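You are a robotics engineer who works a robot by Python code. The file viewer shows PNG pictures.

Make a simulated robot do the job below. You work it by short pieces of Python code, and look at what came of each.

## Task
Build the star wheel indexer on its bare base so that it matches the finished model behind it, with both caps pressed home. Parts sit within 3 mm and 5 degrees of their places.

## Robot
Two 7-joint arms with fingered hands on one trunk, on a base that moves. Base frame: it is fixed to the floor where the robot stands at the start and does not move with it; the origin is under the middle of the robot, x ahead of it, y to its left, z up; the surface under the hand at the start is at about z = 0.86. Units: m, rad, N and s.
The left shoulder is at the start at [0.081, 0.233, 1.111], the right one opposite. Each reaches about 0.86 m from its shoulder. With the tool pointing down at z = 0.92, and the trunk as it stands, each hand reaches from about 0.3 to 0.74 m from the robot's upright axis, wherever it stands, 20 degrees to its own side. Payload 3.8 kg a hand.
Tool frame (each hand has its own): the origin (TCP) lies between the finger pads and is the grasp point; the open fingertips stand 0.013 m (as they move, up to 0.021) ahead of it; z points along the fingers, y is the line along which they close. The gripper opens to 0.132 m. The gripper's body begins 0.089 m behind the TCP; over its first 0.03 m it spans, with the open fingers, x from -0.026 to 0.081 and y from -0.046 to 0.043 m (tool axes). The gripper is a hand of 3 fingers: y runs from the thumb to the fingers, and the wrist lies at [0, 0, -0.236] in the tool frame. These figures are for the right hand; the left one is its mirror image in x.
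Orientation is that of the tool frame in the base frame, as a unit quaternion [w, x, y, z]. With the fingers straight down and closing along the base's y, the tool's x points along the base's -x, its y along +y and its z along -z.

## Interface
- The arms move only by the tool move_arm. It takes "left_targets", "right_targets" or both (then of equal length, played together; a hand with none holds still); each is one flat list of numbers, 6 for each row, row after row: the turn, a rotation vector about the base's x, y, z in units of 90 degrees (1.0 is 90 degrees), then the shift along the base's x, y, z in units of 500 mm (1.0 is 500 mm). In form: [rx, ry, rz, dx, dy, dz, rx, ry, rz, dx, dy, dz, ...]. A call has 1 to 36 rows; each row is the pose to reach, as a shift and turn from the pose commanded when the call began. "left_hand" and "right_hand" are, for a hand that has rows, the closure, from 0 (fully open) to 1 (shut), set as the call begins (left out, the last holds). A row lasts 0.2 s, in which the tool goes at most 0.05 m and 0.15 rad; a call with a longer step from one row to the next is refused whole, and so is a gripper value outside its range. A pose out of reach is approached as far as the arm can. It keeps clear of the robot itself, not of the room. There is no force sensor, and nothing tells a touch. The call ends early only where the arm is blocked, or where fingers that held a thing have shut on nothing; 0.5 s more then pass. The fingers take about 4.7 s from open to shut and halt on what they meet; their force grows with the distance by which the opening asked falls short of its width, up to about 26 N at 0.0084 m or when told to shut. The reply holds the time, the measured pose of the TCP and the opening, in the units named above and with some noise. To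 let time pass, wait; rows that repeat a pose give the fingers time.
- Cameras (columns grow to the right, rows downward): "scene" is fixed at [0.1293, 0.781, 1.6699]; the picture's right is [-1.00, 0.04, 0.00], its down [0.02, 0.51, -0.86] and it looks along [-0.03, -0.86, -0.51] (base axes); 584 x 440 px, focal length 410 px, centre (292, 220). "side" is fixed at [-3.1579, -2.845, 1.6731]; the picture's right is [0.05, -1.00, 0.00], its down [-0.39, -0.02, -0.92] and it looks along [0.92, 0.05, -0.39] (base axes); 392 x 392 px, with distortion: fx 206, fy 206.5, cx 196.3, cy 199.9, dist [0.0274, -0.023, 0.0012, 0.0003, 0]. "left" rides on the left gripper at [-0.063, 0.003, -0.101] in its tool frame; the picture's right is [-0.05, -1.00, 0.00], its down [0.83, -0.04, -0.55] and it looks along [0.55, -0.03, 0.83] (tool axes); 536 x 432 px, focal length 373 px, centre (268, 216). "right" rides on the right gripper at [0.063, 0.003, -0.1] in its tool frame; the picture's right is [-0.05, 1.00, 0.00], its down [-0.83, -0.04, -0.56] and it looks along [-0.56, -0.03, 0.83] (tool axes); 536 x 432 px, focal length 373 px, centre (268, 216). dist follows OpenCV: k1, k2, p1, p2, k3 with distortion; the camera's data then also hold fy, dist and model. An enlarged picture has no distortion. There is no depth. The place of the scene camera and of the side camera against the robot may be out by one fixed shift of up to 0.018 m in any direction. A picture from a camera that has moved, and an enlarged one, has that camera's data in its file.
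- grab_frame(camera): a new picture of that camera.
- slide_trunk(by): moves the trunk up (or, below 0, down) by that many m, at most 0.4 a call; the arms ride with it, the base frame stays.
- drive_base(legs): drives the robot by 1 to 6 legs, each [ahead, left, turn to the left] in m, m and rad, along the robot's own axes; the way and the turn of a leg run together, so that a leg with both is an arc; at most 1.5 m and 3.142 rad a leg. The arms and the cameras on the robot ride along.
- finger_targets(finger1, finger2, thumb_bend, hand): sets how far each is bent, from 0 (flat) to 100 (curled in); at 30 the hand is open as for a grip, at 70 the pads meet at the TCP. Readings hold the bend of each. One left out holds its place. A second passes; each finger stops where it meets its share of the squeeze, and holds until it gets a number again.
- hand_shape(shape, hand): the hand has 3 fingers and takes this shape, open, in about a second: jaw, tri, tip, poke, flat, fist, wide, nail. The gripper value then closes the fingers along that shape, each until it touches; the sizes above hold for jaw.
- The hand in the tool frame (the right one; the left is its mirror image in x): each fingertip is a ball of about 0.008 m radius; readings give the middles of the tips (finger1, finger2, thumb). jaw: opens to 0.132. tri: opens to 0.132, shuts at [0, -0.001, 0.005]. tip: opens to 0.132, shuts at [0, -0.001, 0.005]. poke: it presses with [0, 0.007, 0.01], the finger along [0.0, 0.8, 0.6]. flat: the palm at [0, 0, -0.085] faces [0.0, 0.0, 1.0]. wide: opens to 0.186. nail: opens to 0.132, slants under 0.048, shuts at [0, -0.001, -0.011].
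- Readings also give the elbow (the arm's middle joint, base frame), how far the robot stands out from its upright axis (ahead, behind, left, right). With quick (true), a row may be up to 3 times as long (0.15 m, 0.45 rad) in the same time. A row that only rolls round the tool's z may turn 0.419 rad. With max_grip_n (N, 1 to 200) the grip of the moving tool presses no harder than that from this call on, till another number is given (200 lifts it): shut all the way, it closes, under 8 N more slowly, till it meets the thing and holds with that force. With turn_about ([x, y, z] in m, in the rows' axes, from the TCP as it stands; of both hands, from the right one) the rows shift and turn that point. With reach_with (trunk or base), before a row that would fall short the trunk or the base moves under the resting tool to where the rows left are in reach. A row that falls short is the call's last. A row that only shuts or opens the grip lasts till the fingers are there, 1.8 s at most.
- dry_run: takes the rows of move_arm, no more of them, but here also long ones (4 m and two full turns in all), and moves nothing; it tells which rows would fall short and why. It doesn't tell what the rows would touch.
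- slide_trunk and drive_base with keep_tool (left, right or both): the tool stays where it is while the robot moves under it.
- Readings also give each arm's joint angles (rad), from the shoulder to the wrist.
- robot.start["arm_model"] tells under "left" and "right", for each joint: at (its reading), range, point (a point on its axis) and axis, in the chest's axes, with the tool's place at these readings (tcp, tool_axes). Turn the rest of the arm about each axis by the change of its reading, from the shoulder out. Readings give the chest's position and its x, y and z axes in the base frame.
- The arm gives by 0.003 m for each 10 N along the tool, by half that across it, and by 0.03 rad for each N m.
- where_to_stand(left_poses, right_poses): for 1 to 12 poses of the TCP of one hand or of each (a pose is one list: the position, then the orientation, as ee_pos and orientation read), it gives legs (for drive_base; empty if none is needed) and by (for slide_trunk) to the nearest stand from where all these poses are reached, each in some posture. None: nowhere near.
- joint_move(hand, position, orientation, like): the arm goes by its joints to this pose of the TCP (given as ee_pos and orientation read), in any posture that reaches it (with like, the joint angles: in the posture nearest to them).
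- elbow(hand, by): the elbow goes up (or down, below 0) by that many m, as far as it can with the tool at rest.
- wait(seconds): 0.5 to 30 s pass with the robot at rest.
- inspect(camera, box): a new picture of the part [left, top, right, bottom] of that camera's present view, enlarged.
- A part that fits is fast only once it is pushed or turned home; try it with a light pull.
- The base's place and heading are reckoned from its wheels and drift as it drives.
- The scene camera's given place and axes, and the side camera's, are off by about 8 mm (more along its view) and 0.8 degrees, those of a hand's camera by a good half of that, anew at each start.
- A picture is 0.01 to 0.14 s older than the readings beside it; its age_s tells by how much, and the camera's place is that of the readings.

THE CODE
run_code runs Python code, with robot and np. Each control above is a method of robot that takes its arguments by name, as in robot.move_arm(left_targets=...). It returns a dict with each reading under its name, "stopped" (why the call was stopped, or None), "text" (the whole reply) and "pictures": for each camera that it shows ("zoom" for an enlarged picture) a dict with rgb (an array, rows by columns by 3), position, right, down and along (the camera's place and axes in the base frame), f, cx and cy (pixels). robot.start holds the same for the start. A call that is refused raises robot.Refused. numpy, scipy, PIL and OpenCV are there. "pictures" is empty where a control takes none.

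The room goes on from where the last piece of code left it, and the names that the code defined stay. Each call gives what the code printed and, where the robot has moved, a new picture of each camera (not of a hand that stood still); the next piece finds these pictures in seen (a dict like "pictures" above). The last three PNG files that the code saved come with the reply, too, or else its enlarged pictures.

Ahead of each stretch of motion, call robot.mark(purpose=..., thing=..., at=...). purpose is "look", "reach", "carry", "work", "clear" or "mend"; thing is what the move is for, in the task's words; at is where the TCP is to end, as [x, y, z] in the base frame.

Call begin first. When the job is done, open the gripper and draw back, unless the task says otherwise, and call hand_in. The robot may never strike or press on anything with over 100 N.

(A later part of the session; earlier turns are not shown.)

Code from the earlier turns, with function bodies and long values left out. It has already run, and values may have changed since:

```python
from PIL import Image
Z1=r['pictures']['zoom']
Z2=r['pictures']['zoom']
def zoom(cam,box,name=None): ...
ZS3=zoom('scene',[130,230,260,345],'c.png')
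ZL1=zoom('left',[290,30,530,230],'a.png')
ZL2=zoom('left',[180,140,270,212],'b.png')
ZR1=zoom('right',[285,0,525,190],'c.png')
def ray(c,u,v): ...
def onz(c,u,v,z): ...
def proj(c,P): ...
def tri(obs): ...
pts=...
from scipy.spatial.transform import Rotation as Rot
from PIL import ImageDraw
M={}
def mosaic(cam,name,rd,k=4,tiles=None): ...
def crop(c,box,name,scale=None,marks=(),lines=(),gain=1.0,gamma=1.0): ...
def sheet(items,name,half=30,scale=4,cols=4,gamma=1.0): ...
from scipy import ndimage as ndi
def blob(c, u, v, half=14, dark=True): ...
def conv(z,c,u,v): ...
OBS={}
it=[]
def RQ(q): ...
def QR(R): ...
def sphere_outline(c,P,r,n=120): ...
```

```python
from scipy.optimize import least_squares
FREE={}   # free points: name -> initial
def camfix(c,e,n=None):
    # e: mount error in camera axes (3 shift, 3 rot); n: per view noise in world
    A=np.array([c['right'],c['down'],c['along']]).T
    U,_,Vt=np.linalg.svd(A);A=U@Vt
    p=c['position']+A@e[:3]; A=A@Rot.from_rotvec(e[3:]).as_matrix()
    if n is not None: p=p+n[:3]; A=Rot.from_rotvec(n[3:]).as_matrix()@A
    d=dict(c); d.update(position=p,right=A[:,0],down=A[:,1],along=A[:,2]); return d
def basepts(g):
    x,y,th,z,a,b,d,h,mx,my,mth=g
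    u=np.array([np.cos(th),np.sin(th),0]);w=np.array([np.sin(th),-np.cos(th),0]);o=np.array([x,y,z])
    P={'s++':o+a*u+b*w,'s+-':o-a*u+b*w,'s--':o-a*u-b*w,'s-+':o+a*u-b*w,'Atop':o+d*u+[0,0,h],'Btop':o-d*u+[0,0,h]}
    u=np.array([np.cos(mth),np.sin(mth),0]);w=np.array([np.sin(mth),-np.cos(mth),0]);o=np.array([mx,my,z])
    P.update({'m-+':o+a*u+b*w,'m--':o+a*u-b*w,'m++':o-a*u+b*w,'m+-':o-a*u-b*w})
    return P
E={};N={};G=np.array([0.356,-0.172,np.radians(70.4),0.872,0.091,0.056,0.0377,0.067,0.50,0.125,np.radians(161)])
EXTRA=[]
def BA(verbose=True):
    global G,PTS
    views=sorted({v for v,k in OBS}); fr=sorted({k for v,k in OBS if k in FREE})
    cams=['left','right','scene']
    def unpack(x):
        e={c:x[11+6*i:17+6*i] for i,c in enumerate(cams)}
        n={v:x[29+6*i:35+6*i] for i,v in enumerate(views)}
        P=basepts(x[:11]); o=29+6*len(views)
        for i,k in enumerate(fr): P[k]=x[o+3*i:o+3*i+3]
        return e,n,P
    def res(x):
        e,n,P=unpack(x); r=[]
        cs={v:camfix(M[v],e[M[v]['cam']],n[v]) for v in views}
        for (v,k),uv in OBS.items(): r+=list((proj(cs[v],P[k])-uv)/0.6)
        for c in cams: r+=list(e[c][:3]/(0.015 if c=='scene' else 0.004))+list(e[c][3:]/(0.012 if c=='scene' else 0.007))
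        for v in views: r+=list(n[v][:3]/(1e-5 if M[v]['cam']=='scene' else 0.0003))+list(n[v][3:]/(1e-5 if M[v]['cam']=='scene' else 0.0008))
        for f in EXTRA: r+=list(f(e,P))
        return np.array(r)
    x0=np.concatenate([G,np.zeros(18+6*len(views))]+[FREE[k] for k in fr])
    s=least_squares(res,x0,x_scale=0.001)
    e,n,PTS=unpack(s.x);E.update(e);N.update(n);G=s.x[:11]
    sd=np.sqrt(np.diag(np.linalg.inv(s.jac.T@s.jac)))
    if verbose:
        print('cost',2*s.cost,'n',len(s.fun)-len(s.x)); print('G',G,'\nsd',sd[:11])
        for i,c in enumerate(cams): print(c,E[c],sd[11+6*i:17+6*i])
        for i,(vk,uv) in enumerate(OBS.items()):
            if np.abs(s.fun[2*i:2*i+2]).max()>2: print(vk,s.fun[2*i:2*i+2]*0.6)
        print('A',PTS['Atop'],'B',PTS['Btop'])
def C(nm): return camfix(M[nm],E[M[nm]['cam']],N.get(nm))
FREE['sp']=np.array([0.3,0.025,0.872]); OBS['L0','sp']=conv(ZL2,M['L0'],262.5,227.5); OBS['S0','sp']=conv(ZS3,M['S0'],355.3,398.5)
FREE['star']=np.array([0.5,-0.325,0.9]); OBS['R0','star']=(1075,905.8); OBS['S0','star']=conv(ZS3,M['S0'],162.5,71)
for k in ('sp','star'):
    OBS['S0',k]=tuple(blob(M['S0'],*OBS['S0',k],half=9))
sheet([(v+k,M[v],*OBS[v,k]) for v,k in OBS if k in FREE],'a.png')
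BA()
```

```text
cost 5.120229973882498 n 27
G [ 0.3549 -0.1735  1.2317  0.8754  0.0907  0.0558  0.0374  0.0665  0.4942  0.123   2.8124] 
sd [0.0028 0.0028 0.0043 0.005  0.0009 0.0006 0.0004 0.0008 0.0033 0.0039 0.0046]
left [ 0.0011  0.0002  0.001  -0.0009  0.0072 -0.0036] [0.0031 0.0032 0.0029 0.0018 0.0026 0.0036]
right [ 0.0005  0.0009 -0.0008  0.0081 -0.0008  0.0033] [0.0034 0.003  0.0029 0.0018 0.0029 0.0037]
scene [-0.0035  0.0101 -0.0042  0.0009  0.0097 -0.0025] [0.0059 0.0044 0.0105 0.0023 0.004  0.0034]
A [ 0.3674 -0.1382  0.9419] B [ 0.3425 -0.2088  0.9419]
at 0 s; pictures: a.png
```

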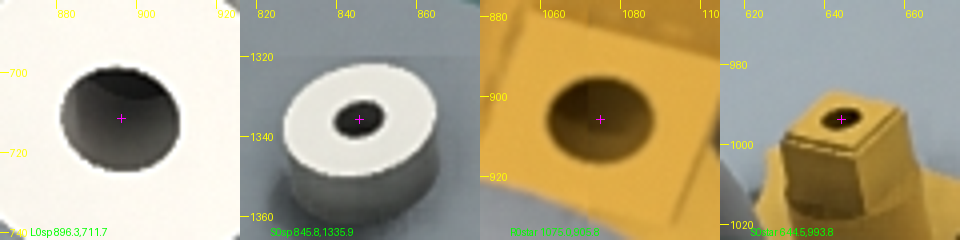

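```python
def circ(x,y,z,r,a0=0,a1=360,n=None):
    n=n or max(8,int((a1-a0)/3))
    t=np.radians(np.linspace(a0,a1,n)); return np.stack([x+r*np.cos(t),y+r*np.sin(t),z+0*t],1)
def fitrz(c,uv,xy,z0=0.9):
    def res(p): return [np.linalg.norm(onz(c,u,v,p[0])[:2]-xy)-p[1] for u,v in uv]
    s=least_squares(res,[z0,0.02]); return s.x,np.abs(s.fun).max()
def zat(c,u,v,xy,r,near=True):
    o,d=ray(c,u,v); a=d[:2]@d[:2]; b=2*d[:2]@(o[:2]-xy); cc=(o[:2]-xy)@(o[:2]-xy)-r*r
    t=(-b+(-1 if near else 1)*np.sqrt(max(0,b*b-4*a*cc)))/2/a; return (o+t*d)[2]
cS=C('S0'); um=np.array([np.cos(G[10]),np.sin(G[10])]); mD=G[8:10]+G[6]*um; mS=G[8:10]-G[6]*um; zb=G[3]
f=lambda L:[(240+u/2.4,1240+v/2.4) for u,v in L]
def rep(nm,L,xy,bot=None):
    (z,r),e=fitrz(cS,f(L),xy); s=f'{nm}: top {1000*(z-zb):.1f} r {1000*r:.1f} err {1000*e:.1f}'
    if bot: s+=f' bottom {1000*(zat(cS,*f([bot])[0],xy,r)-zb):.1f}'
    print(s)
rep('disc',[(810,384),(986,520),(650,790),(468,660),(940,425)],mD,(650,810))
rep('lock',[(800,410),(895,482),(760,673),(660,689),(540,590)],mD,(660,720))
rep('dial',[(495,260),(628,360),(360,547),(232,450),(550,480)],mS,(365,561))
rep('dialhub',[(337,395),(400,428),(511,360),(470,410)],mS,(402,458))
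rep('capS',[(358,330),(420,285),(459,315),(400,356)],mS,(410,399))
rep('capD',[(632,400),(695,354),(733,385),(675,428)],mD,(680,473))
for k,p,z in (('pin top',(917,591),0.022),('pin top',(917,591),0.026),('horn1',(895,482),0.02),('horn2',(760,673),0.02)):
    P=onz(cS,*f([p])[0],zb+z)[:2]-mD; print(k,np.linalg.norm(P),np.degrees(np.arctan2(P[1],P[0])-G[10]))
P,e=tri([(cS,*f([(917,591)])[0]),(C('L0'),297,304)]); print('pin',P[2]-zb,np.linalg.norm(P[:2]-mD),np.degrees(np.arctan2(*(P[:2]-mD)[::-1])-G[10]),e)
print(PTS['sp'],PTS['star'])
sp=PTS['sp']; cL=C('L0'); cR=C('R0')
for p in ((198,227),(327,227),(262,170),(264,283),(240,228),(285,228)):
    print(np.linalg.norm(onz(cL,*conv(ZL2,cL,*p),sp[2])-sp),end=' ')
print('\nspacer h',sp[2]-zat(cL,*conv(ZL2,cL,268,144),sp[:2],0.012), 'base th', )
# base corner thickness
P=onz(cS,*f([(810,892)])[0],zb); print(zb-zat(cS,*f([(816,922)])[0],P[:2],0))
# star tips in the model
for top,bot in (((441,646),(445,670)),((469,642),(472,664)),((510,622),(514,645)),((229,587),(235,610))):
    for z in (0.018,0.02,0.022):
        P=onz(cS,*f([top])[0],zb+z); d=P[:2]-mS; print(z,round(np.linalg.norm(d),4),round(np.degrees(np.arctan2(d[1],d[0])-G[10]),1),round(P[2]-zat(cS,*f([bot])[0],P[:2],0),4),end=' | ')
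    print()
```

```text
disc: top 7.9 r 59.1 err 0.3 bottom 0.8
lock: top 18.8 r 41.0 err 0.7 bottom 8.4
dial: top 44.7 r 44.1 err 0.5 bottom 40.5
dialhub: top 54.5 r 19.2 err 1.6 bottom 46.2
capS: top 70.9 r 11.2 err 0.6 bottom 56.9
capD: top 71.1 r 11.1 err 0.7 bottom 56.6
pin top 0.053831842470175494 -0.48147890387663167
pin top 0.056350449911293614 -3.1891430141701096
horn1 0.04046723450959215 -317.25789844672056
horn2 0.04266665695461473 -43.86474558176498
pin 0.02100233128943585 0.05304043201827343 0.03074760338755795 [array([-0.5,  0.2]), array([0.7, 1.1])]
[0.3013 0.0207 0.8741] [ 0.5031 -0.3256  0.9076]
0.012127764539985465 0.012135548121973589 0.01201935837227623 0.011949024483557547 0.004244851812109301 0.00422329654823667 
spacer h 0.010999132228594277 base th
0.01032178246291271
0.018 0.052 -56.0 0.0079 | 0.02 0.0538 -55.4 0.0078 | 0.022 0.0556 -54.9 0.0078 | 
0.018 0.0531 -49.3 0.0071 | 0.02 0.0549 -49.0 0.0071 | 0.022 0.0568 -48.7 0.0071 | 
0.018 0.0518 -39.3 0.0076 | 0.02 0.0537 -39.3 0.0076 | 0.022 0.0556 -39.4 0.0076 | 
0.018 0.0524 -124.4 0.0077 | 0.02 0.0526 -122.1 0.0077 | 0.022 0.0528 -119.9 0.0077 |
at 0 s; pictures: none, as the robot has not moved
```

```python
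zt=0.864
P={}
P['dial']=onz(cS,*f([(239,152)])[0],zt+0.0145)
print('dial corners',[onz(cS,*p,zt+0.0145)[:2]-P['dial'][:2] for p in f([(240,120),(291,140),(237,184),(186,165)])])
P['drv']=onz(cR,1586.7,1045.2,zt+0.056); print('drv disc',onz(cR,1372,955,zt+.008)/2+onz(cR,1722,925,zt+.008)/2)
P['peg']=onz(cR,1576,1088,zt+0.0215)
P['cap2']=onz(cR,1120.5,1163,zt+0.015); P['cap1']=onz(cL,1577,952,zt+0.015)
P['star']=PTS['star'];P['sp']=PTS['sp']
print(P)
print('sq',[onz(cR,*p,P['star'][2])[:2]-P['star'][:2] for p in [(1057,879),(1108,891),(1092,931),(1043,920)]])
for p in [(969,730),(1011,711),(1216,766),(1227,787),(1158,951),(1132,962),(942,913),(929,892)]:
    d=onz(cR,*p,zt+.008)[:2]-P['star'][:2]; print(np.linalg.norm(d).round(4),np.degrees(np.arctan2(d[1],d[0])).round(1))
print('wall',onz(cR,240,1147,zt),onz(cR,1880,1470,zt),'edge',onz(cL,215,592,zt),onz(cL,1925,1182,zt))
R0=Rot.from_quat([0,1,0,0])
def RY(psi): return Rot.from_euler('z',psi,degrees=True)*R0
for hand in ('left','right'):
    for k in ('sp','dial','drv','star','cap1','cap2'):
        out=[]
        for psi in (-90,0,90,180):
            r=robot.where_to_stand(**{hand+'_poses':[list(map(float,[*P[k][:2],0.882,*QR(RY(psi))]))]})
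            out.append(r['text'].replace('\n',' ')[:90])
        print(hand,k,out)
```

```text
dial corners [array([ 0.0044, -0.0122]), array([-0.0124, -0.004 ]), array([-0.0041,  0.012 ]), array([0.0124, 0.0044])]
drv disc [ 0.5511 -0.1678  0.872 ]
{'dial': array([ 0.6335, -0.0158,  0.8785]), 'drv': array([ 0.557, -0.167,  0.92 ]), 'peg': array([ 0.6066, -0.1543,  0.8855]), 'cap2': array([ 0.6402, -0.3161,  0.879 ]), 'cap1': array([ 0.2325, -0.1885,  0.879 ]), 'star': array([ 0.5031, -0.3256,  0.9076]), 'sp': array([0.3013, 0.0207, 0.8741])}
sq [array([-0.0102, -0.0049]), array([-0.0049,  0.0103]), array([0.0098, 0.0047]), array([ 0.0047, -0.0101])]
0.0531 -145.0
0.0521 -161.0
0.053 119.7
0.0528 110.4
0.0521 30.0
0.0522 19.0
0.0524 -61.3
0.0521 -71.6
wall [ 0.6275 -0.652   0.864 ] [0.8677 0.0229 0.864 ] edge [0.322  0.2075 0.864 ] [ 0.1263 -0.3465  0.864 ]
left sp ['legs: [] by: 0.0', 'legs: [] by: 0.0', 'legs: [] by: 0.0', 'legs: [] by: 0.0']
left dial ['legs: [[0.075, 0.0, 0.0], [0.0, 0.0, -0.262]] by: 0.0', 'legs: [[0.075, 0.0, 0.0], [0.0, 0.0, -0.262]] by: 0.0', 'legs: [[0.075, 0.0, 0.0], [0.0, 0.0, -0.262]] by: 0.0', 'legs: [[0.075, 0.0, 0.0], [0.0, 0.0, -0.262]] by: 0.0']
left drv ['legs: [[0.0, 0.0, -0.524]] by: 0.0', 'legs: [[0.0, 0.0, -0.524]] by: 0.0', 'legs: [[0.0, 0.0, -0.524]] by: 0.0', 'legs: [[0.0, 0.0, -0.524]] by: 0.0']
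left star ['legs: [[0.075, -0.075, 0.0], [0.0, 0.0, -0.524]] by: 0.0', 'legs: [[0.075, -0.075, 0.0], [0.0, 0.0, -0.524]] by: 0.0', 'legs: [[0.075, -0.075, 0.0], [0.0, 0.0, -0.524]] by: 0.0', 'legs: [[0.075, -0.075, 0.0], [0.0, 0.0, -0.524]] by: 0.0']
left cap1 ['legs: [] by: 0.0', 'legs: [] by: 0.0', 'legs: [] by: 0.0', 'legs: [] by: 0.0']
left cap2 ['legs: [[0.0, -0.075, 0.0], [0.0, 0.0, -1.047]] by: 0.0', 'legs: [[0.0, -0.075, 0.0], [0.0, 0.0, -1.047]] by: 0.0', 'legs: [[0.0, -0.075, 0.0], [0.0, 0.0, -1.047]] by: 0.0', 'legs: [[0.0, -0.075, 0.0], [0.0, 0.0, -1.047]] by: 0.0']
right sp ['legs: [] by: 0.0', 'legs: [] by: 0.0', 'legs: [] by: 0.0', 'legs: [] by: 0.0']
right dial ['legs: [[0.075, 0.15, 0.0]] by: 0.0', 'legs: [[0.075, 0.15, 0.0]] by: 0.0', 'legs: [[0.075, 0.15, 0.0]] by: 0.0', 'legs: [[0.075, 0.15, 0.0]] by: 0.0']
right drv ['legs: [] by: 0.0', 'legs: [] by: 0.0', 'legs: [] by: 0.0', 'legs: [] by: 0.0']
right star ['legs: [] by: 0.0', 'legs: [] by: 0.0', 'legs: [] by: 0.0', 'legs: [] by: 0.0']
right cap1 ['legs: [[-0.075, 0.0, 0.0]] by: 0.0', 'legs: [[-0.075, 0.0, 0.0]] by: 0.0', 'legs: [[-0.075, 0.0, 0.0]] by: 0.0', 'legs: [[-0.075, 0.0, 0.0]] by: 0.0']
right cap2 ['legs: [[0.075, -0.075, 0.0]] by: 0.0', 'legs: [[0.075, -0.075, 0.0]] by: 0.0', 'legs: [[0.075, -0.075, 0.0]] by: 0.0', 'legs: [[0.075, -0.075, 0.0]] by: 0.0']
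at 0 s; pictures: scene, side
```

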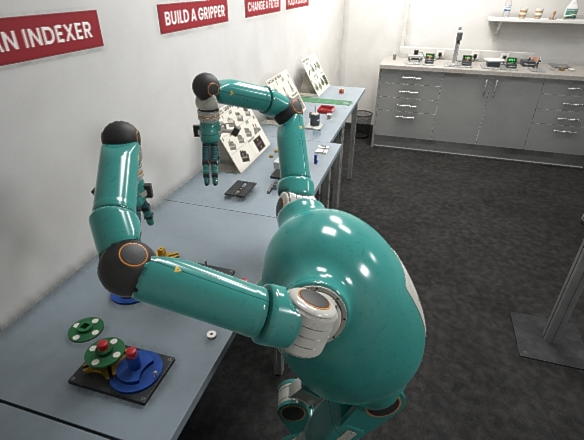

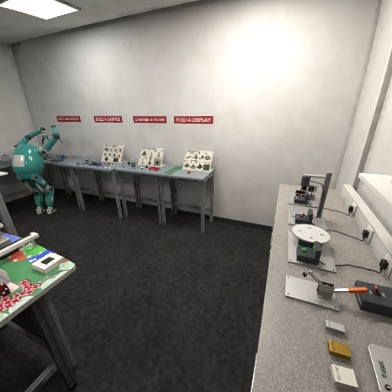

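```python
CMD={'left':[np.array([0.4390,-0.0176,1.1443]),RY(0)],'right':[np.array([0.3055,-0.3160,1.1800]),RY(0)]}
def rows(hand,poses):
    p0,Q0=CMD[hand]; out=[]
    for p,R in poses:
        out+=list((R*Q0.inv()).as_rotvec()/(np.pi/2))+list((np.asarray(p)-p0)/0.5)
    return [float(v) for v in out]
def dry(**kw):
    try: return robot.dry_run(**{h+'_targets':rows(h,v) for h,v in kw.items()})['text']
    except robot.Refused as e: return 'REFUSED '+str(e)
A_=PTS['Atop'];B_=PTS['Btop']
P['A']=A_;P['B']=B_
for hand,ks in (('left',('sp','dial','drv','B','A','cap1')),('right',('drv','star','cap1','cap2','B','dial'))):
    for k in ks:
        print(hand,k,dry(**{hand:[([*P[k][:2],0.98],RY(0)),([*P[k][:2],0.882],RY(0))]}))
```

```text
left sp every row is in reach
left fingertips at the last pose, as now bent (base frame): [[0.313, 0.095, 0.878], [0.289, 0.095, 0.878], [0.301, -0.054, 0.879]]
left dial every row is in reach
left fingertips at the last pose, as now bent (base frame): [[0.645, 0.058, 0.878], [0.621, 0.058, 0.878], [0.633, -0.091, 0.879]]
left drv left hand would fall short: row 1 (row 1: the arm is stretched; short by 0.014 m and 0.0 rad; another posture of the arm reaches the last pose; with reach_with the robot looks for a place from which the rows are in reach)
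left fingertips at the last pose, as now bent (base frame): [[0.569, -0.093, 0.878], [0.545, -0.093, 0.878], [0.557, -0.242, 0.879]]
left B left hand would fall short: row 1, 2 (row 1: the arm would meet the other arm; short by 0.01 m and 0.0 rad; another posture of the arm reaches the last pose; with reach_with the robot looks for a place from which the rows are in reach)
left fingertips at the last pose, as now bent (base frame): [[0.354, -0.135, 0.878], [0.33, -0.135, 0.878], [0.342, -0.284, 0.879]]
left A every row is in reach
left fingertips at the last pose, as now bent (base frame): [[0.379, -0.064, 0.878], [0.355, -0.064, 0.878], [0.367, -0.213, 0.879]]
left cap1 every row is in reach
left fingertips at the last pose, as now bent (base frame): [[0.244, -0.114, 0.878], [0.22, -0.114, 0.878], [0.232, -0.263, 0.879]]
right drv right hand would fall short: row 1, 2 (row 1: joint 2 at its end (1 is at the shoulder); short by 0.085 m and 0.0 rad; another posture of the arm reaches the last pose; with reach_with the robot looks for a place from which the rows are in reach)
right fingertips at the last pose, as now bent (base frame): [[0.545, -0.093, 0.878], [0.569, -0.093, 0.878], [0.557, -0.242, 0.879]]
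right star every row is in reach
right fingertips at the last pose, as now bent (base frame): [[0.491, -0.252, 0.878], [0.515, -0.252, 0.878], [0.503, -0.401, 0.879]]
right cap1 right hand would fall short: row 1, 2 (row 1: joint 4 at its end (1 is at the shoulder); short by 0.035 m and 0.0 rad; the last pose is in reach with the trunk moved by -0.2 m; with reach_with the robot looks for a place from which the rows are in reach)
right fingertips at the last pose, as now bent (base frame): [[0.22, -0.115, 0.878], [0.244, -0.115, 0.878], [0.232, -0.264, 0.879]]
right cap2 right hand would fall short: row 1, 2 (row 1: joint 2 at its end (1 is at the shoulder); short by 0.083 m and 0.0 rad; another posture of the arm reaches the last pose; with reach_with the robot looks for a place from which the rows are in reach)
right fingertips at the last pose, as now bent (base frame): [[0.628, -0.242, 0.878], [0.652, -0.242, 0.878], [0.64, -0.391, 0.879]]
right B every row is in reach
right fingertips at the last pose, as now bent (base frame): [[0.33, -0.135, 0.878], [0.354, -0.135, 0.878], [0.342, -0.284, 0.879]]
right dial right hand would fall short: row 1, 2 (row 1: joint 2 at its end (1 is at the shoulder); short by 0.265 m and 0.0 rad; another posture of the arm reaches the last pose; with reach_with the robot looks for a place from which the rows are in reach)
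right fingertips at the last pose, as now bent (base frame): [[0.621, 0.058, 0.878], [0.645, 0.058, 0.878], [0.633, -0.091, 0.879]]
at 0 s; pictures: scene, side
```

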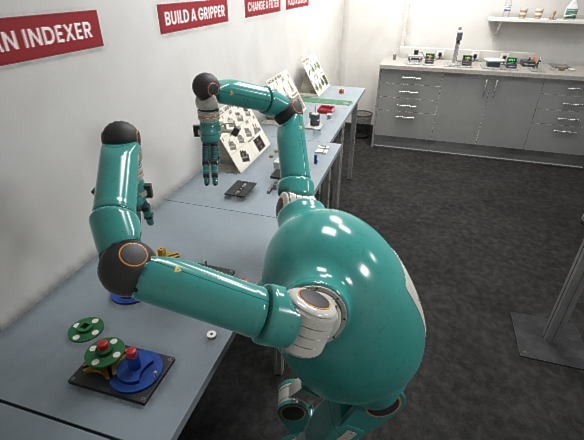

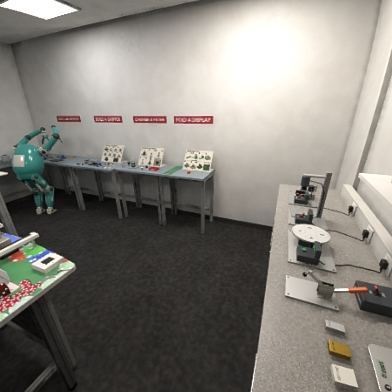

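```python
AM=robot.start['arm_model']
def FK(hand,q,rd=None,full=False):
    rd=rd or robot.start; m=AM[hand]
    Cc=np.array(rd['chest axes']).T; cp=np.array(rd['chest position'])
    R=np.eye(3);t=np.zeros(3);J=[]
    for i in range(7):
        a=np.array(m['axis'][i]);a=a/np.linalg.norm(a);p=np.array(m['point'][i])
        J.append(cp+Cc@(R@p+t))
        Ri=Rot.from_rotvec(a*(q[i]-m['at'][i])).as_matrix()
        t=t+R@(p-Ri@p);R=R@Ri
    pos=cp+Cc@(R@np.array(m['tcp'])+t); Rt=Rot.from_matrix(Cc@R@np.array(m['tool_axes']).T)
    return (pos,Rt,np.array(J)) if full else (pos,Rt)
print(FK('left',AM['left']['at'])[0],FK('left',AM['left']['at'])[1].as_matrix())
print(FK('right',AM['right']['at'])[0],FK('right',AM['right']['at'])[1].as_matrix())
def IK(hand,pos,R,q0,w=0.002):
    rg=np.array(AM[hand]['range'])
    def res(q):
        p,Q=FK(hand,q); return np.concatenate([p-pos,0.2*(Q*R.inv()).as_rotvec(),w*(q-q0)[:6]])
    s=least_squares(res,np.clip(q0,rg[:,0]+.03,rg[:,1]-.03),bounds=(rg[:,0]+.02,rg[:,1]-.02))
    return s.x,np.linalg.norm(s.fun[:6])
q0=np.array([2.2,0.9,-1.0,1.3,-1.0,1.8,0.])
for nm,p,psi in (('hover',[0.52,-0.36,1.05],130),('drvpre',[0.555,-0.167,0.98],105),('drv',[0.555,-0.167,0.91],105),('Aup',[0.367,-0.138,1.01],160),('A',[0.367,-0.138,0.92],160),('star',[0.503,-0.325,0.895],160),('Bup',[0.3425,-0.209,0.99],160),('B',[0.3425,-0.209,0.91],160),('cap2',[0.64,-0.316,0.88],130),('cap2up',[0.64,-0.316,0.93],130)):
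    q,e=IK('right',np.array(p),RY(psi),q0); print(nm,q,round(e,4),FK('right',q,full=True)[2][3])
q0=np.array(AM['left']['at'])
for nm,p,psi in (('sp',[0.30,0.02,0.88],0),('Bup',[0.3425,-0.209,0.98],-20),('B',[0.3425,-0.209,0.89],-20),('dial',[0.6335,-0.016,0.89],0),('dialup',[0.6335,-0.016,0.96],0),('cap1',[0.2325,-0.1885,0.88],-60)):
    q,e=IK('left',np.array(p),RY(psi),q0); print(nm,q,round(e,4),FK('left',q,full=True)[2][3])
```

```text
[ 0.439  -0.0176  1.1442] [[-1.     -0.0005  0.0003]
 [-0.0005  1.      0.    ]
 [-0.0003  0.     -1.    ]]
[ 0.3055 -0.3161  1.1798] [[-1.      0.0004  0.0008]
 [ 0.0004  1.     -0.    ]
 [-0.0008 -0.     -1.    ]]
hover [ 2.0164  1.4724 -1.1641  1.5171 -1.3258  1.8726 -0.1366] 0.0 [ 0.266  -0.4859  1.1911]
drvpre [ 2.0224  1.0461 -1.2307  1.5182 -1.3895  1.7193  0.6847] 0.0 [ 0.3599 -0.3882  1.1671]
drv [ 1.9108  1.0399 -1.2722  1.5744 -1.4651  1.5965  0.7036] 0.0 [ 0.3616 -0.3948  1.1356]
Aup [ 2.0229  1.1988 -1.0106  2.2063 -1.1596  1.7457  0.3123] 0.0 [ 0.3293 -0.4278  1.183 ]
A [ 1.8573  1.1837 -1.1238  2.3065 -1.3871  1.6084  0.3355] 0.0 [ 0.334  -0.4347  1.1399]
star [ 1.7514  1.4855 -1.2552  1.8008 -1.4273  1.5059 -0.4948] 0.0 [ 0.2615 -0.5007  1.1465]
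Bup [ 1.9407  1.4952 -1.0089  2.3669 -1.1346  1.6708  0.1538] 0.0 [ 0.2591 -0.493   1.1843]
B [ 1.7818  1.4769 -1.1248  2.4513 -1.371   1.525   0.1804] 0.0 [ 0.2641 -0.4974  1.1542]
cap2 [ 1.856   1.0717 -1.3408  1.0678 -1.4671  1.541  -0.2887] 0.0 [ 0.3554 -0.4075  1.1222]
cap2up [ 1.9371  1.0814 -1.3278  1.0416 -1.4508  1.6325 -0.3006] 0.0 [ 0.355  -0.4039  1.1445]
sp [ 1.8815  0.7058 -1.2006  2.3058 -1.5362  1.63    0.437 ] 0.0 [0.3989 0.3016 1.0977]
Bup [ 2.2965  0.1157 -1.1833  1.3307 -1.3776  1.6798 -0.1862] 0.0 [0.3617 0.0871 1.1783]
B [ 2.1485  0.0825 -1.2933  1.3921 -1.5042  1.5657 -0.1554] 0.0 [0.3708 0.0888 1.1259]
dial [ 2.0607  0.3326 -1.3333  0.6616 -1.5138  1.5896 -0.8013] 0.0001 [0.3991 0.1699 1.119 ]
dialup [ 2.1747  0.3211 -1.3094  0.5656 -1.4774  1.6968 -0.85  ] 0.0001 [0.3923 0.1566 1.1561]
cap1 [ 2.142   0.0457 -1.2874  1.727  -1.5251  1.5522 -0.4853] 0.0 [0.3661 0.0791 1.1205]
at 0 s; pictures: none, as the robot has not moved
```

```python
qh,e=IK('right',np.array([0.50,-0.36,1.06]),RY(125),np.array([2.2,0.9,-1.0,1.3,-1.0,1.8,0.]))
qa=np.array(AM['right']['at']); print(qh)
wall=lambda p:(0.6275-p[0])*0.942+(-0.652-p[1])*(-0.335)
for s in np.linspace(0,1,11):
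    p,R,J=FK('right',qa+(qh-qa)*s,full=True); print(p,R.apply([0,0,1]),J[3],round(wall(p),3))
```

```text
[ 2.0214  1.5198 -1.14    1.5876 -1.2942  1.8936 -0.0131]
[ 0.3055 -0.3161  1.1798] [ 0.0008 -0.     -1.    ] [ 0.0845 -0.4815  1.3008] 0.416
[ 0.3201 -0.344   1.1745] [ 0.0365  0.061  -0.9975] [ 0.0832 -0.5     1.2788] 0.393
[ 0.3358 -0.3675  1.1641] [ 0.0598  0.1146 -0.9916] [ 0.0879 -0.5153  1.2563] 0.37
[ 0.3531 -0.3851  1.1497] [ 0.0708  0.1586 -0.9848] [ 0.0982 -0.527   1.2348] 0.348
[ 0.3724 -0.3963  1.1327] [ 0.0703  0.1907 -0.9791] [ 0.1137 -0.5348  1.2155] 0.326
[ 0.3932 -0.4009  1.1149] [ 0.0604  0.2082 -0.9762] [ 0.1334 -0.5383  1.1996] 0.305
[ 0.4151 -0.3995  1.0977] [ 0.044   0.2084 -0.9771] [ 0.1562 -0.5375  1.1879] 0.285
[ 0.4373 -0.393   1.0825] [ 0.0252  0.1888 -0.9817] [ 0.1809 -0.5324  1.1813] 0.266
[ 0.4591 -0.3831  1.0705] [ 0.0085  0.1478 -0.989 ] [ 0.2062 -0.5232  1.1801] 0.249
[ 0.4801 -0.3715  1.0627] [-0.0013  0.0847 -0.9964] [ 0.2306 -0.5102  1.1845] 0.233
[ 0.5  -0.36  1.06] [-0.0001  0.     -1.    ] [ 0.2529 -0.4939  1.1944] 0.218
at 0 s; pictures: none, as the robot has not moved
```

```python
robot.mark(purpose='reach',thing='driver wheel',at=[0.50,-0.36,1.06])
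rd=robot.joint_move(hand='right',position=[0.50,-0.36,1.06],orientation=[float(v) for v in QR(RY(125))],like=[float(v) for v in qh])
print(rd['text'])
CMD['right']=[np.array([0.50,-0.36,1.06]),RY(125)]
```

```text
time_s: 3.2
left_ee_pos: [0.4396, -0.0171, 1.1447]
left_orientation: [0.001, 0.0, 1.0, 0.001]
left_opening: 0.1319
left_shape: jaw
left_bend: [30.0, 30.0, 30.0]
left_fingertips: [[-0.0121, 0.0739, 0.0054], [0.0118, 0.074, 0.0044], [0.0002, -0.0748, 0.0036]]
left_joint angles: [2.374, 0.641, -1.038, 1.391, -1.192, 1.988, -0.148]
left_elbow: [0.3697, 0.2459, 1.2503]
right_ee_pos: [0.4999, -0.3607, 1.06]
right_orientation: [0.0, 0.887, -0.462, -0.001]
right_opening: 0.1319
right_shape: jaw
right_bend: [30.0, 30.0, 30.0]
right_fingertips: [[0.0128, 0.0745, 0.0049], [-0.0119, 0.0739, 0.0046], [-0.0008, -0.0749, 0.0048]]
right_joint angles: [2.03, 1.52, -1.152, 1.585, -1.292, 1.89, -0.017]
right_elbow: [0.2527, -0.4922, 1.1949]
trunk travel left (down, up): [-0.394, 0.088]
robot x, y, heading: [-0.0037, 0.0006, -0.003]
stands out: [0.576, 0.28, 0.313, 0.561]
chest position: [0.0358, -0.0001, 1.0933]
chest axes: [[0.9089, 0.0, -0.4169], [0.0, 1.0, 0.0], [0.4169, 0.0, 0.9089]]
at 3 s; pictures: scene, right, side
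```

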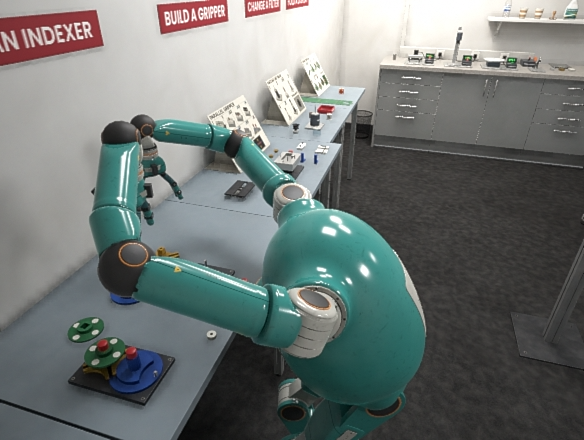

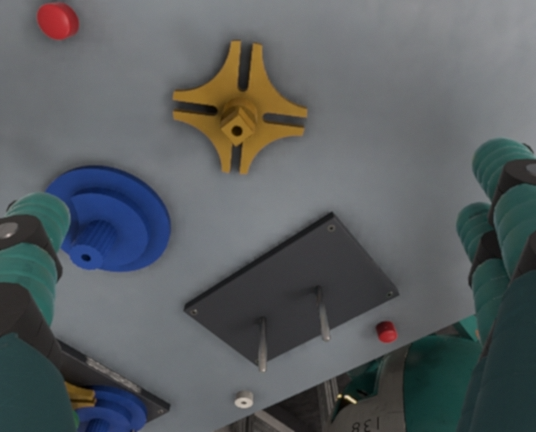

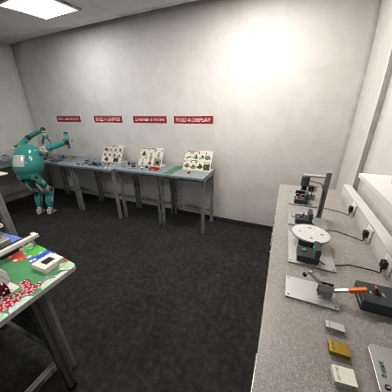

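```python
mosaic('right','R1',rd)
def auto(nm,keys,half=16,name='a.png',sh=30):
    c=C(nm);it=[]
    for k in keys:
        X=PTS[k] if k in PTS else FREE[k]
        u,v=proj(c,X)
        if not(half<u<c['rgb'].shape[1]-half and half<v<c['rgb'].shape[0]-half): print('out',k,u,v); continue
        q=blob(c,u,v,half=half,dark='top' not in k)
        if q is not None: q=blob(c,*q,half=half,dark='top' not in k)
        if q is None: print('fail',k); q=(u,v)
        else: OBS[nm,k]=tuple(q)
        print(k,np.round(q,1),np.round(np.array(q)-[u,v],1))
        it.append((k,c,*q))
    sheet(it,name,half=sh,cols=5,gamma=0.7)
FREE['drv']=P['drv']; OBS['R0','drv']=(1586.7,1045.2)
auto('R1',['s++','s+-','s--','s-+','m--','Atop','Btop','sp','star','drv'],half=22)
crop(M['R1'],[200,1330,720,1728],'b.png',gamma=0.7)
print(M['R1']['position'], RY(125).inv().apply(M['R1']['position']-FK('right',rd['right_joint angles'],rd)[0]),FK('right',rd['right_joint angles'],rd)[0])
```

```text
s++ [ 775.  1250.4] [-3.   7.7]
s+- [1325.5  913. ] [-5.8 10.7]
s-- [1556.6 1179.5] [-6.6  8.8]
fail s-+
s-+ [1036.5 1439. ] [0. 0.]
m-- [ 642.  1648.2] [-2.7  5.8]
Atop [1053.6 1471.1] [-1.2 -9.7]
Btop [1330. 1359.] [16.6  6. ]
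sp [ 975.7 1611.8] [-3.2  6.3]
fail star
star [952.7 508. ] [0. 0.]
drv [ 345.3 1031.3] [-3.3  6.7]
[ 0.5349 -0.4142  1.1597] [ 0.0639  0.0029 -0.1002] [ 0.5006 -0.3602  1.0595]
at 3 s; pictures: a.png, b.png
```

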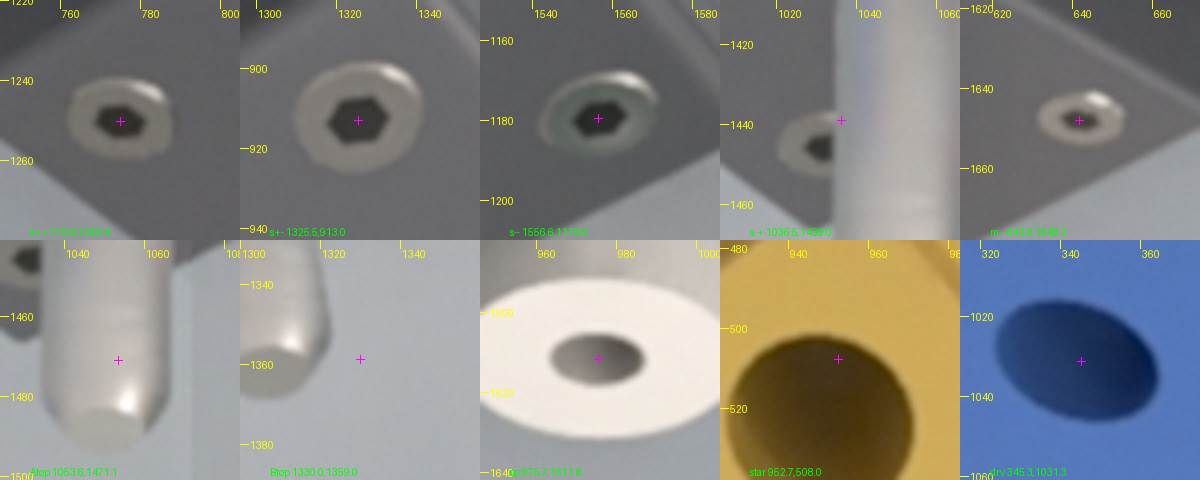

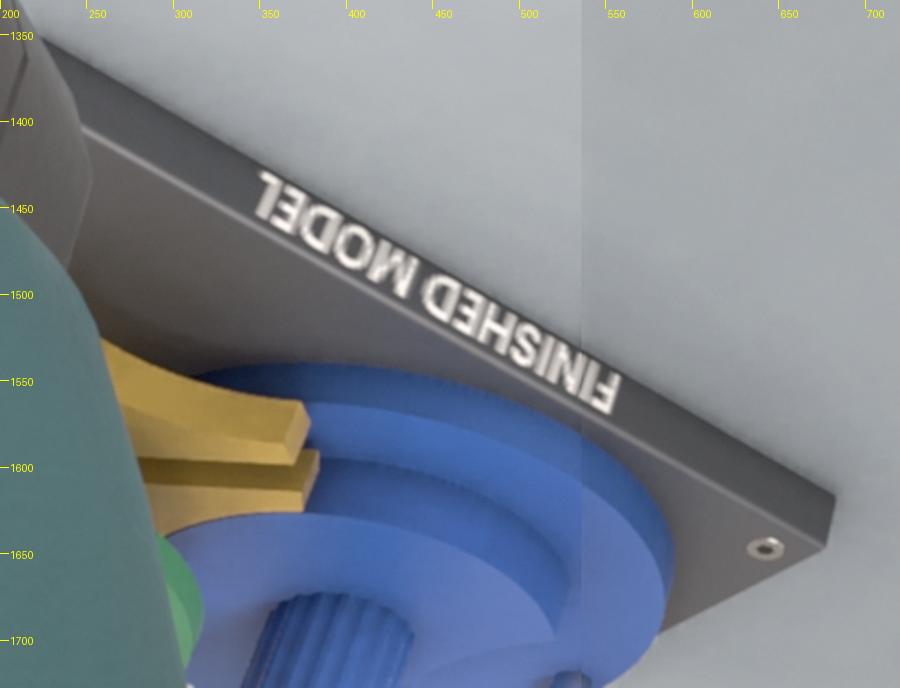

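```python
OBS['R1','Atop']=(1050.5,1488.3);OBS['R1','Btop']=(1306.8,1362.0);OBS['R1','s-+']=(1032.3,1445.8)
OBS['R1','star']=tuple(blob(M['R1'],948,524,half=32));print(OBS['R1','star'])
BA()
for k in ('sp','star','drv'): print(k,PTS[k])
for h in ('left','right','left','right'):
    z=robot.grab_frame(camera=h)['pictures'][h]; print(h,z['position'],z['right'],z['down'],z['along'])
for nm,psi in (('R0',0),('R1',125),('L0',0)):
    c=M[nm]; print(nm,RY(psi).inv().apply([c['right'],c['down'],c['along']]).ravel())
```

```text
(np.float64(948.4001883239172), np.float64(523.9400502197112))
cost 8.050418862593483 n 46
G [ 0.3537 -0.172   1.2313  0.8746  0.0908  0.0559  0.0374  0.0666  0.4932  0.125   2.8121] 
sd [0.0006 0.0007 0.0041 0.0032 0.0004 0.0002 0.0002 0.0003 0.0018 0.0019 0.0044]
left [-0.0006  0.0008  0.0015 -0.001   0.0068 -0.0034] [0.0014 0.0019 0.0024 0.0017 0.0025 0.0035]
right [ 0.0018  0.     -0.0015  0.0093 -0.0008  0.0033] [0.0008 0.0017 0.0024 0.0009 0.0024 0.0035]
scene [-0.0023  0.0111 -0.0072  0.0008  0.0102 -0.0026] [0.005  0.0035 0.0053 0.0018 0.0038 0.003 ]
A [ 0.3661 -0.1367  0.9413] B [ 0.3412 -0.2073  0.9413]
sp [0.2999 0.0226 0.8735]
star [ 0.5019 -0.3244  0.9069]
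drv [ 0.5569 -0.1652  0.9182]
left [ 0.5011 -0.0145  1.246 ] [ 0.0524 -0.9986 -0.001 ] [-0.8306 -0.0441  0.5551] [-0.5543 -0.0284 -0.8318]
right [ 0.5349 -0.4142  1.1597] [-0.8485 -0.5293  0.002 ] [-0.4387  0.7055  0.5565] [-0.296   0.4712 -0.8309]
left [ 0.5011 -0.0145  1.246 ] [ 0.0524 -0.9986 -0.001 ] [-0.8306 -0.0441  0.5551] [-0.5543 -0.0284 -0.8318]
right [ 0.5349 -0.4142  1.1597] [-0.8485 -0.5293  0.002 ] [-0.4387  0.7055  0.5565] [-0.296   0.4712 -0.8309]
R0 [-0.0527  0.9986  0.0003 -0.8308 -0.0436 -0.5548 -0.5541 -0.0294  0.8319]
R1 [-0.0531  0.9986 -0.002  -0.8295 -0.0453 -0.5565 -0.5558 -0.0278  0.8309]
L0 [-0.0525 -0.9986  0.0007  0.8306 -0.044  -0.5552  0.5544 -0.0286  0.8317]
at 3 s; pictures: none, as the robot has not moved
```

```python
NOM={'right':np.array([[0.012,0.074,0.005],[-0.012,0.074,0.005],[0,-0.075,0.004]])};NOM['left']=NOM['right']*[-1,1,1]
AX={'right':np.array([[-0.0527,0.9986,0.0],[-0.8306,-0.0438,-0.5551],[-0.5544,-0.0292,0.8317]]),'left':np.array([[-0.0525,-0.9986,0.0],[0.8306,-0.0438,-0.5551],[0.5544,-0.0292,0.8317]])}
OFF={'right':np.array([0.063,0.003,-0.1003]),'left':np.array([-0.063,0.003,-0.1008])}
def toolcam(nm):
    c=dict(M[nm]);h=c['cam'];c.update(position=OFF[h],right=AX[h][0],down=AX[h][1],along=AX[h][2]);return camfix(c,E[h])
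out=Image.new('RGB',(1440,900))
for i,(nm,bx) in enumerate((('L0',[0,440,360,1040]),('L0',[1784,600,2144,1200]),('R0',[0,600,360,1200]),('R0',[1784,440,2144,1040]))):
    c=toolcam(nm)
    out.paste(crop(c,bx,None,scale=1.0,lines=[sphere_outline(c,t,0.008) for t in NOM[c['cam']]]),(360*i,0))
out.crop((0,0,1440,600)).save('a.png')
```

```text
at 3 s; pictures: a.png
```

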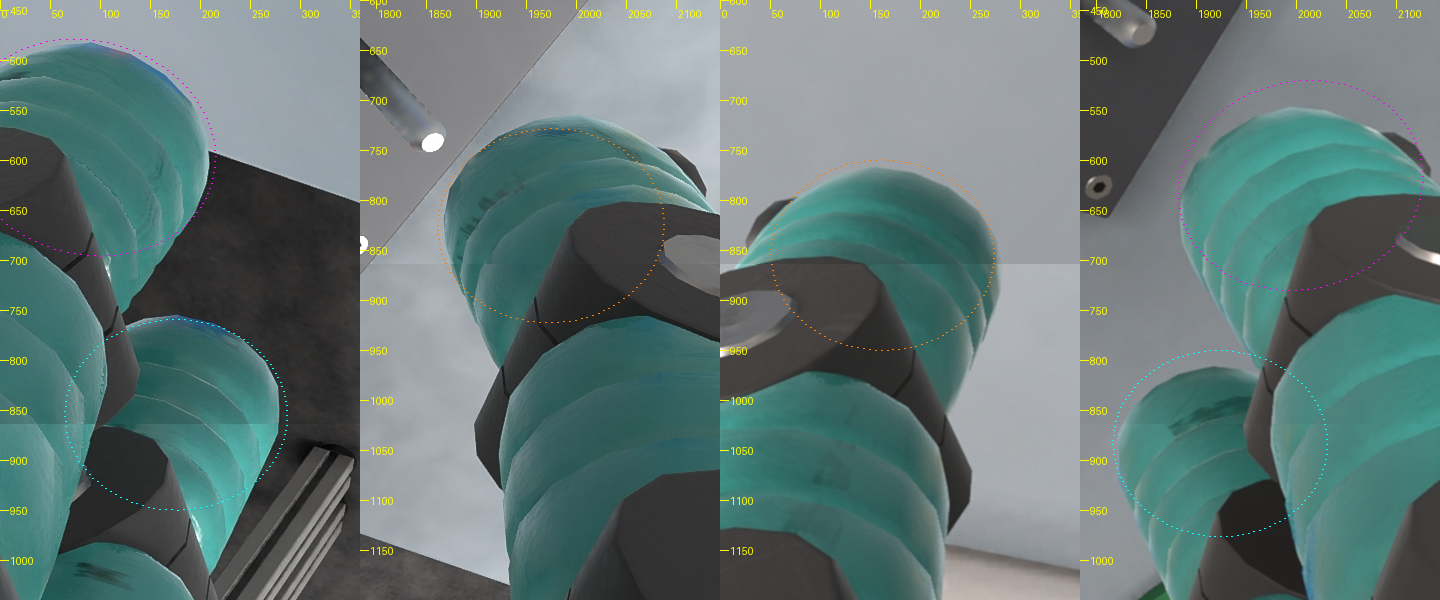

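```python
SIL={'left':[(483,209),(755,279),(716,1868)],'right':[(547.5,1885),(806,1822),(768,278)]}
def sil(e,P=None):
    d={}
    for h,nm in (('left','L0'),('right','R0')):
        c=dict(M[nm]);c.update(position=OFF[h],right=AX[h][0],down=AX[h][1],along=AX[h][2]);c=camfix(c,e[h]);o=[]
        for t,(v,u) in zip(NOM[h],SIL[h]):
            X=t-c['position']
            n=c['down']-c['along']*(v-c['cy'])/c['f'];o.append(X@n/np.linalg.norm(n)-0.008)
            n=c['right']-c['along']*(u-c['cx'])/c['f'];o.append(abs(X@n)/np.linalg.norm(n)-0.008)
        d[h]=np.array(o)
    return np.concatenate([(d['left']+d['right'])/2/0.0012,(d['left']-d['right'])/0.0006])
EXTRA[:]=[sil]
import inspect as _i
VN=[0.0005,0.001]
def BA(verbose=True):
    global G,PTS
    views=sorted({v for v,k in OBS}); fr=sorted({k for v,k in OBS if k in FREE})
    cams=['left','right','scene']
    def unpack(x):
        e={c:x[11+6*i:17+6*i] for i,c in enumerate(cams)}
        n={v:x[29+6*i:35+6*i] for i,v in enumerate(views)}
        P=basepts(x[:11]); o=29+6*len(views)
        for i,k in enumerate(fr): P[k]=x[o+3*i:o+3*i+3]
        return e,n,P
    def res(x):
        e,n,P=unpack(x); r=[]
        cs={v:camfix(M[v],e[M[v]['cam']],n[v]) for v in views}
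        for (v,k),uv in OBS.items(): r+=list((proj(cs[v],P[k])-uv)/0.6)
        for c in cams: r+=list(e[c][:3]/(0.015 if c=='scene' else 0.004))+list(e[c][3:]/(0.012 if c=='scene' else 0.007))
        for v in views: r+=list((n[v][:3]-M[v].get('dp',0))/(1e-5 if M[v]['cam']=='scene' else VN[0]))+list(n[v][3:]/(1e-5 if M[v]['cam']=='scene' else VN[1]))
        for f in EXTRA: r+=list(f(e,P))
        return np.array(r)
    x0=np.concatenate([G]+[E[c] for c in cams]+[N.get(v,np.zeros(6)) for v in views]+[PTS.get(k,FREE[k]) for k in fr])
    s=least_squares(res,x0,x_scale=0.001)
    e,n,PTS=unpack(s.x);E.update(e);N.update(n);G=s.x[:11]
    sd=np.sqrt(np.diag(np.linalg.pinv(s.jac.T@s.jac)))
    if verbose:
        print('cost',round(2*s.cost,1),'n',len(s.fun)-len(s.x)); print('G',G,'\nsd',sd[:11])
        for i,c in enumerate(cams): print(c,E[c],sd[11+6*i:17+6*i])
        for i,(vk,uv) in enumerate(OBS.items()):
            if np.abs(s.fun[2*i:2*i+2]).max()>2: print(vk,s.fun[2*i:2*i+2]*0.6)
        print('A',PTS['Atop'],'B',PTS['Btop'])
BA(); print(sil(E)); print(N)
for k in ('sp','star','drv'): print(k,PTS[k])
```

```text
cost 11.3 n 58
G [ 0.3531 -0.1721  1.2327  0.8731  0.091   0.056   0.0375  0.0668  0.4925  0.1256  2.8136] 
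sd [0.0004 0.0004 0.002  0.0013 0.0002 0.0001 0.0001 0.0002 0.0008 0.0009 0.0024]
left [-0.0009  0.0012  0.0027 -0.0006  0.0075 -0.0045] [0.0005 0.0007 0.0011 0.0017 0.0017 0.0018]
right [ 0.0015 -0.0011 -0.0011  0.0092  0.      0.0022] [0.0005 0.0007 0.0011 0.001  0.0014 0.0017]
scene [-0.0001  0.0116 -0.0084  0.0007  0.0091 -0.0035] [0.0031 0.0027 0.0031 0.0018 0.0024 0.0022]
A [ 0.3655 -0.1367  0.9399] B [ 0.3407 -0.2075  0.9399]
[-0.7833  0.0401 -0.1118 -0.1471  0.4189  0.2277 -0.0619 -0.2342  0.0959 -0.1769  0.6584 -0.3041]
{'L0': array([ 0.0002,  0.0001, -0.    ,  0.    , -0.0001,  0.0002]), 'R0': array([ 0.0001, -0.0002,  0.    , -0.0003, -0.0002, -0.0005]), 'S0': array([ 0.,  0., -0., -0.,  0., -0.]), 'R1': array([-0.0003,  0.0001, -0.    , -0.0003,  0.0001,  0.0005])}
sp [0.299  0.0227 0.8719]
star [ 0.5019 -0.3246  0.9053]
drv [ 0.5568 -0.165   0.9167]
at 3 s; pictures: none, as the robot has not moved
```

```python
from scipy.spatial.transform import Slerp
def path(hand,way,R1=None,step=0.04,n=None,blend=0.04,rot_span=(0,1),ease=True):
    p0,Q0=CMD[hand]; W=[np.array(p0,float)]+[np.array(w,float) for w in way]; R1=Q0 if R1 is None else R1
    D=[W[0]]
    for i in range(1,len(W)-1):
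        a,b,c=W[i-1],W[i],W[i+1]; la,lc=np.linalg.norm(b-a),np.linalg.norm(c-b)
        bl=blend[i-1] if hasattr(blend,'__len__') else blend
        s=b+(a-b)*min(bl/la,0.5); e=b+(c-b)*min(bl/lc,0.5)
        for t in np.linspace(0,1,15): D.append((1-t)**2*s+2*t*(1-t)*b+t*t*e)
    D.append(W[-1]); D=np.array(D); s=np.concatenate([[0],np.cumsum(np.linalg.norm(np.diff(D,axis=0),axis=1))]); L=max(s[-1],1e-9)
    ang=(R1*Q0.inv()).magnitude()/(rot_span[1]-rot_span[0]); k=1.34 if ease else 1
    n=max(n or 1,int(np.ceil(k*L/step)),int(np.ceil(k*ang/0.145)))
    t=np.arange(1,n+1)/n
    if ease:
        a=0.25; u=np.where(t<a,t*t/(2*a),np.where(t>1-a,1-a-(1-t)**2/(2*a),t-a/2))/(1-a)
    else: u=t
    sl=Slerp([0,1],Rot.concatenate([Q0,R1]))
    return [(np.array([np.interp(x*L,s,D[:,j]) for j in range(3)]),sl(float(np.clip((x-rot_span[0])/(rot_span[1]-rot_span[0]),0,1)))) for x in u]
LOG=[]
def show(rd,hands):
    print('t',rd['time_s'],'stopped',rd['stopped'],'chest',rd['chest position'],rd['robot x, y, heading'])
    for h in hands:
        p,R=CMD[h]; fp,fR=FK(h,rd[h+'_joint angles'],rd)
        print(h,'cmd',p,'ee-cmd mm',np.round(1000*(np.array(rd[h+'_ee_pos'])-p),1),'fk-cmd',np.round(1000*(fp-p),1),'rot mrad',np.round(1000*(RQ(rd[h+'_orientation'])*R.inv()).as_rotvec(),1))
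        if h in rd['pictures']: print('  cam-cmd',np.round(1000*(rd['pictures'][h]['position']-p-R.apply(OFF[h])),1))
        print('  open',rd[h+'_opening'],'bend',rd[h+'_bend'],'tips',np.array(rd[h+'_fingertips']).tolist(),'q',rd[h+'_joint angles'])
def go(left=None,right=None,**kw):
    global rd
    a={}
    if left: a['left_targets']=rows('left',left)
    if right: a['right_targets']=rows('right',right)
    rd=robot.move_arm(**a,**kw)
    hs=[h for h,v in (('left',left),('right',right)) if v]
    for h,v in (('left',left),('right',right)):
        if v: CMD[h]=[np.array(v[-1][0]),v[-1][1]]
    LOG.append(({h:list(CMD[h]) for h in CMD},rd)); show(rd,hs)
    ex=[l for l in rd['text'].split('\n') if not l.startswith(('left_','right_','time_s','trunk travel','robot x','stands out','chest'))]
    if ex: print('NOTE',ex)
    return rd
def clo(w): return float(1-w/0.132)
def mark(purpose,thing,at): robot.mark(purpose=purpose,thing=thing,at=[round(float(v),4) for v in at])
Rs=RY(-47); g=PTS['sp']-Rs.apply([0,0.002,0]); g[2]=0.915
pl=path('left',[g+[0,0,0.06],g],Rs,n=16)
t=dry(left=pl+[([*g[:2],0.879],Rs),([*g[:2],0.98],Rs),([*PTS['Btop'][:2],0.98],Rs),([*PTS['Btop'][:2],0.89],Rs)]); print(t)
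if t.startswith('every'):
    mark('reach','spacer',[*g[:2],0.88]); go(left=pl,left_hand=clo(0.036))
```

```text
every row is in reach
left fingertips at the last pose, as now bent (base frame): [[0.403, -0.166, 0.886], [0.386, -0.148, 0.886], [0.286, -0.259, 0.887]]
t 6.8 stopped None chest [0.0358, 0.0, 1.0935] [-0.0037, 0.0006, -0.003]
left cmd [0.2975 0.0214 0.915 ] ee-cmd mm [-0.6  0.6 -0.6] fk-cmd [-0.  -0.5 -1.2] rot mrad [-1.8  0.8 -0.5]
  open 0.0375 bend [59.0, 59.0, 59.0] tips [[-0.0116, 0.026, 0.006], [0.0124, 0.0269, 0.0059], [0.0002, -0.027, 0.0042]] q [2.072, 0.77, -1.267, 2.309, -1.393, 1.517, -0.398]
NOTE ["left joints allow a turn about the tool's z of: [2.618, -3.491]"]
at 7 s; pictures: scene, left, side
```

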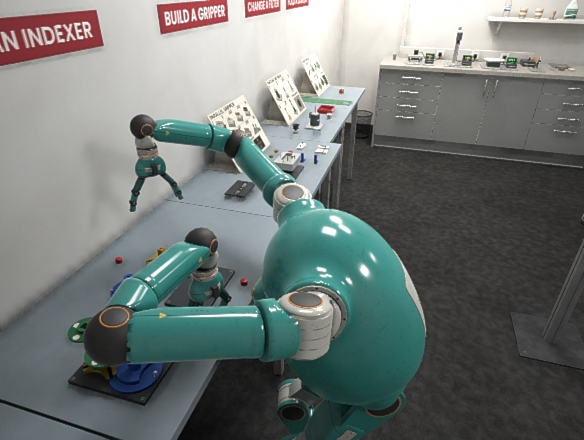

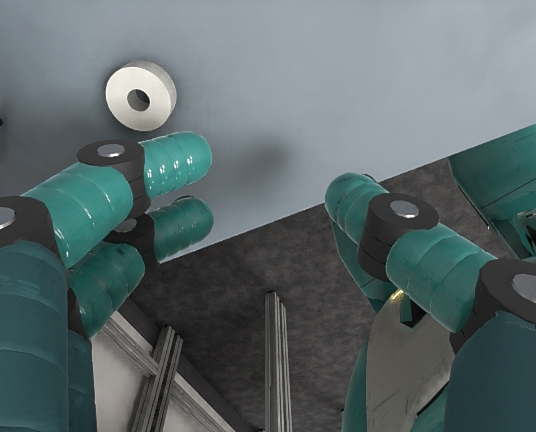

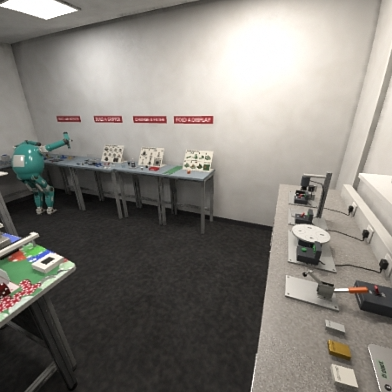

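```python
print(rd['text'])
mosaic('left','L1',rd); mosaic('right','R1b',rd)
c=C('L1'); print(c['position'],proj(c,PTS['sp'])/4, onz(c,138*4,99*4,0.872))
crop(M['R1b'],[600,1200,1500,1728],'a.png'); crop(M['R1'],[600,1200,1500,1728],'b.png')
```

```text
time_s: 6.8
left_ee_pos: [0.2969, 0.022, 0.9144]
left_orientation: [0.0, 0.399, 0.917, -0.001]
left_opening: 0.0375
left_shape: jaw
left_bend: [59.0, 59.0, 59.0]
left_fingertips: [[-0.0116, 0.026, 0.006], [0.0124, 0.0269, 0.0059], [0.0002, -0.027, 0.0042]]
left_joint angles: [2.072, 0.77, -1.267, 2.309, -1.393, 1.517, -0.398]
left_elbow: [0.393, 0.3042, 1.1599]
right_ee_pos: [0.5, -0.3599, 1.0604]
right_orientation: [0.0, 0.887, -0.463, 0.0]
right_opening: 0.1319
right_shape: jaw
right_bend: [30.0, 30.0, 30.0]
right_fingertips: [[0.0128, 0.0745, 0.0049], [-0.0119, 0.0739, 0.0046], [-0.0008, -0.0749, 0.0048]]
right_joint angles: [2.028, 1.52, -1.15, 1.588, -1.292, 1.89, -0.012]
right_elbow: [0.2535, -0.4933, 1.195]
left joints allow a turn about the tool's z of: [2.618, -3.491]
trunk travel left (down, up): [-0.394, 0.088]
robot x, y, heading: [-0.0037, 0.0006, -0.003]
stands out: [0.576, 0.28, 0.368, 0.561]
chest position: [0.0358, 0.0, 1.0935]
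chest axes: [[0.9091, 0.0, -0.4166], [0.0, 1.0, 0.0], [0.4166, 0.0, 0.9091]]
[ 0.3397 -0.0199  1.0131] [259.8173 143.7195] [0.3435 0.0432 0.872 ]
at 7 s; pictures: a.png, b.png
```

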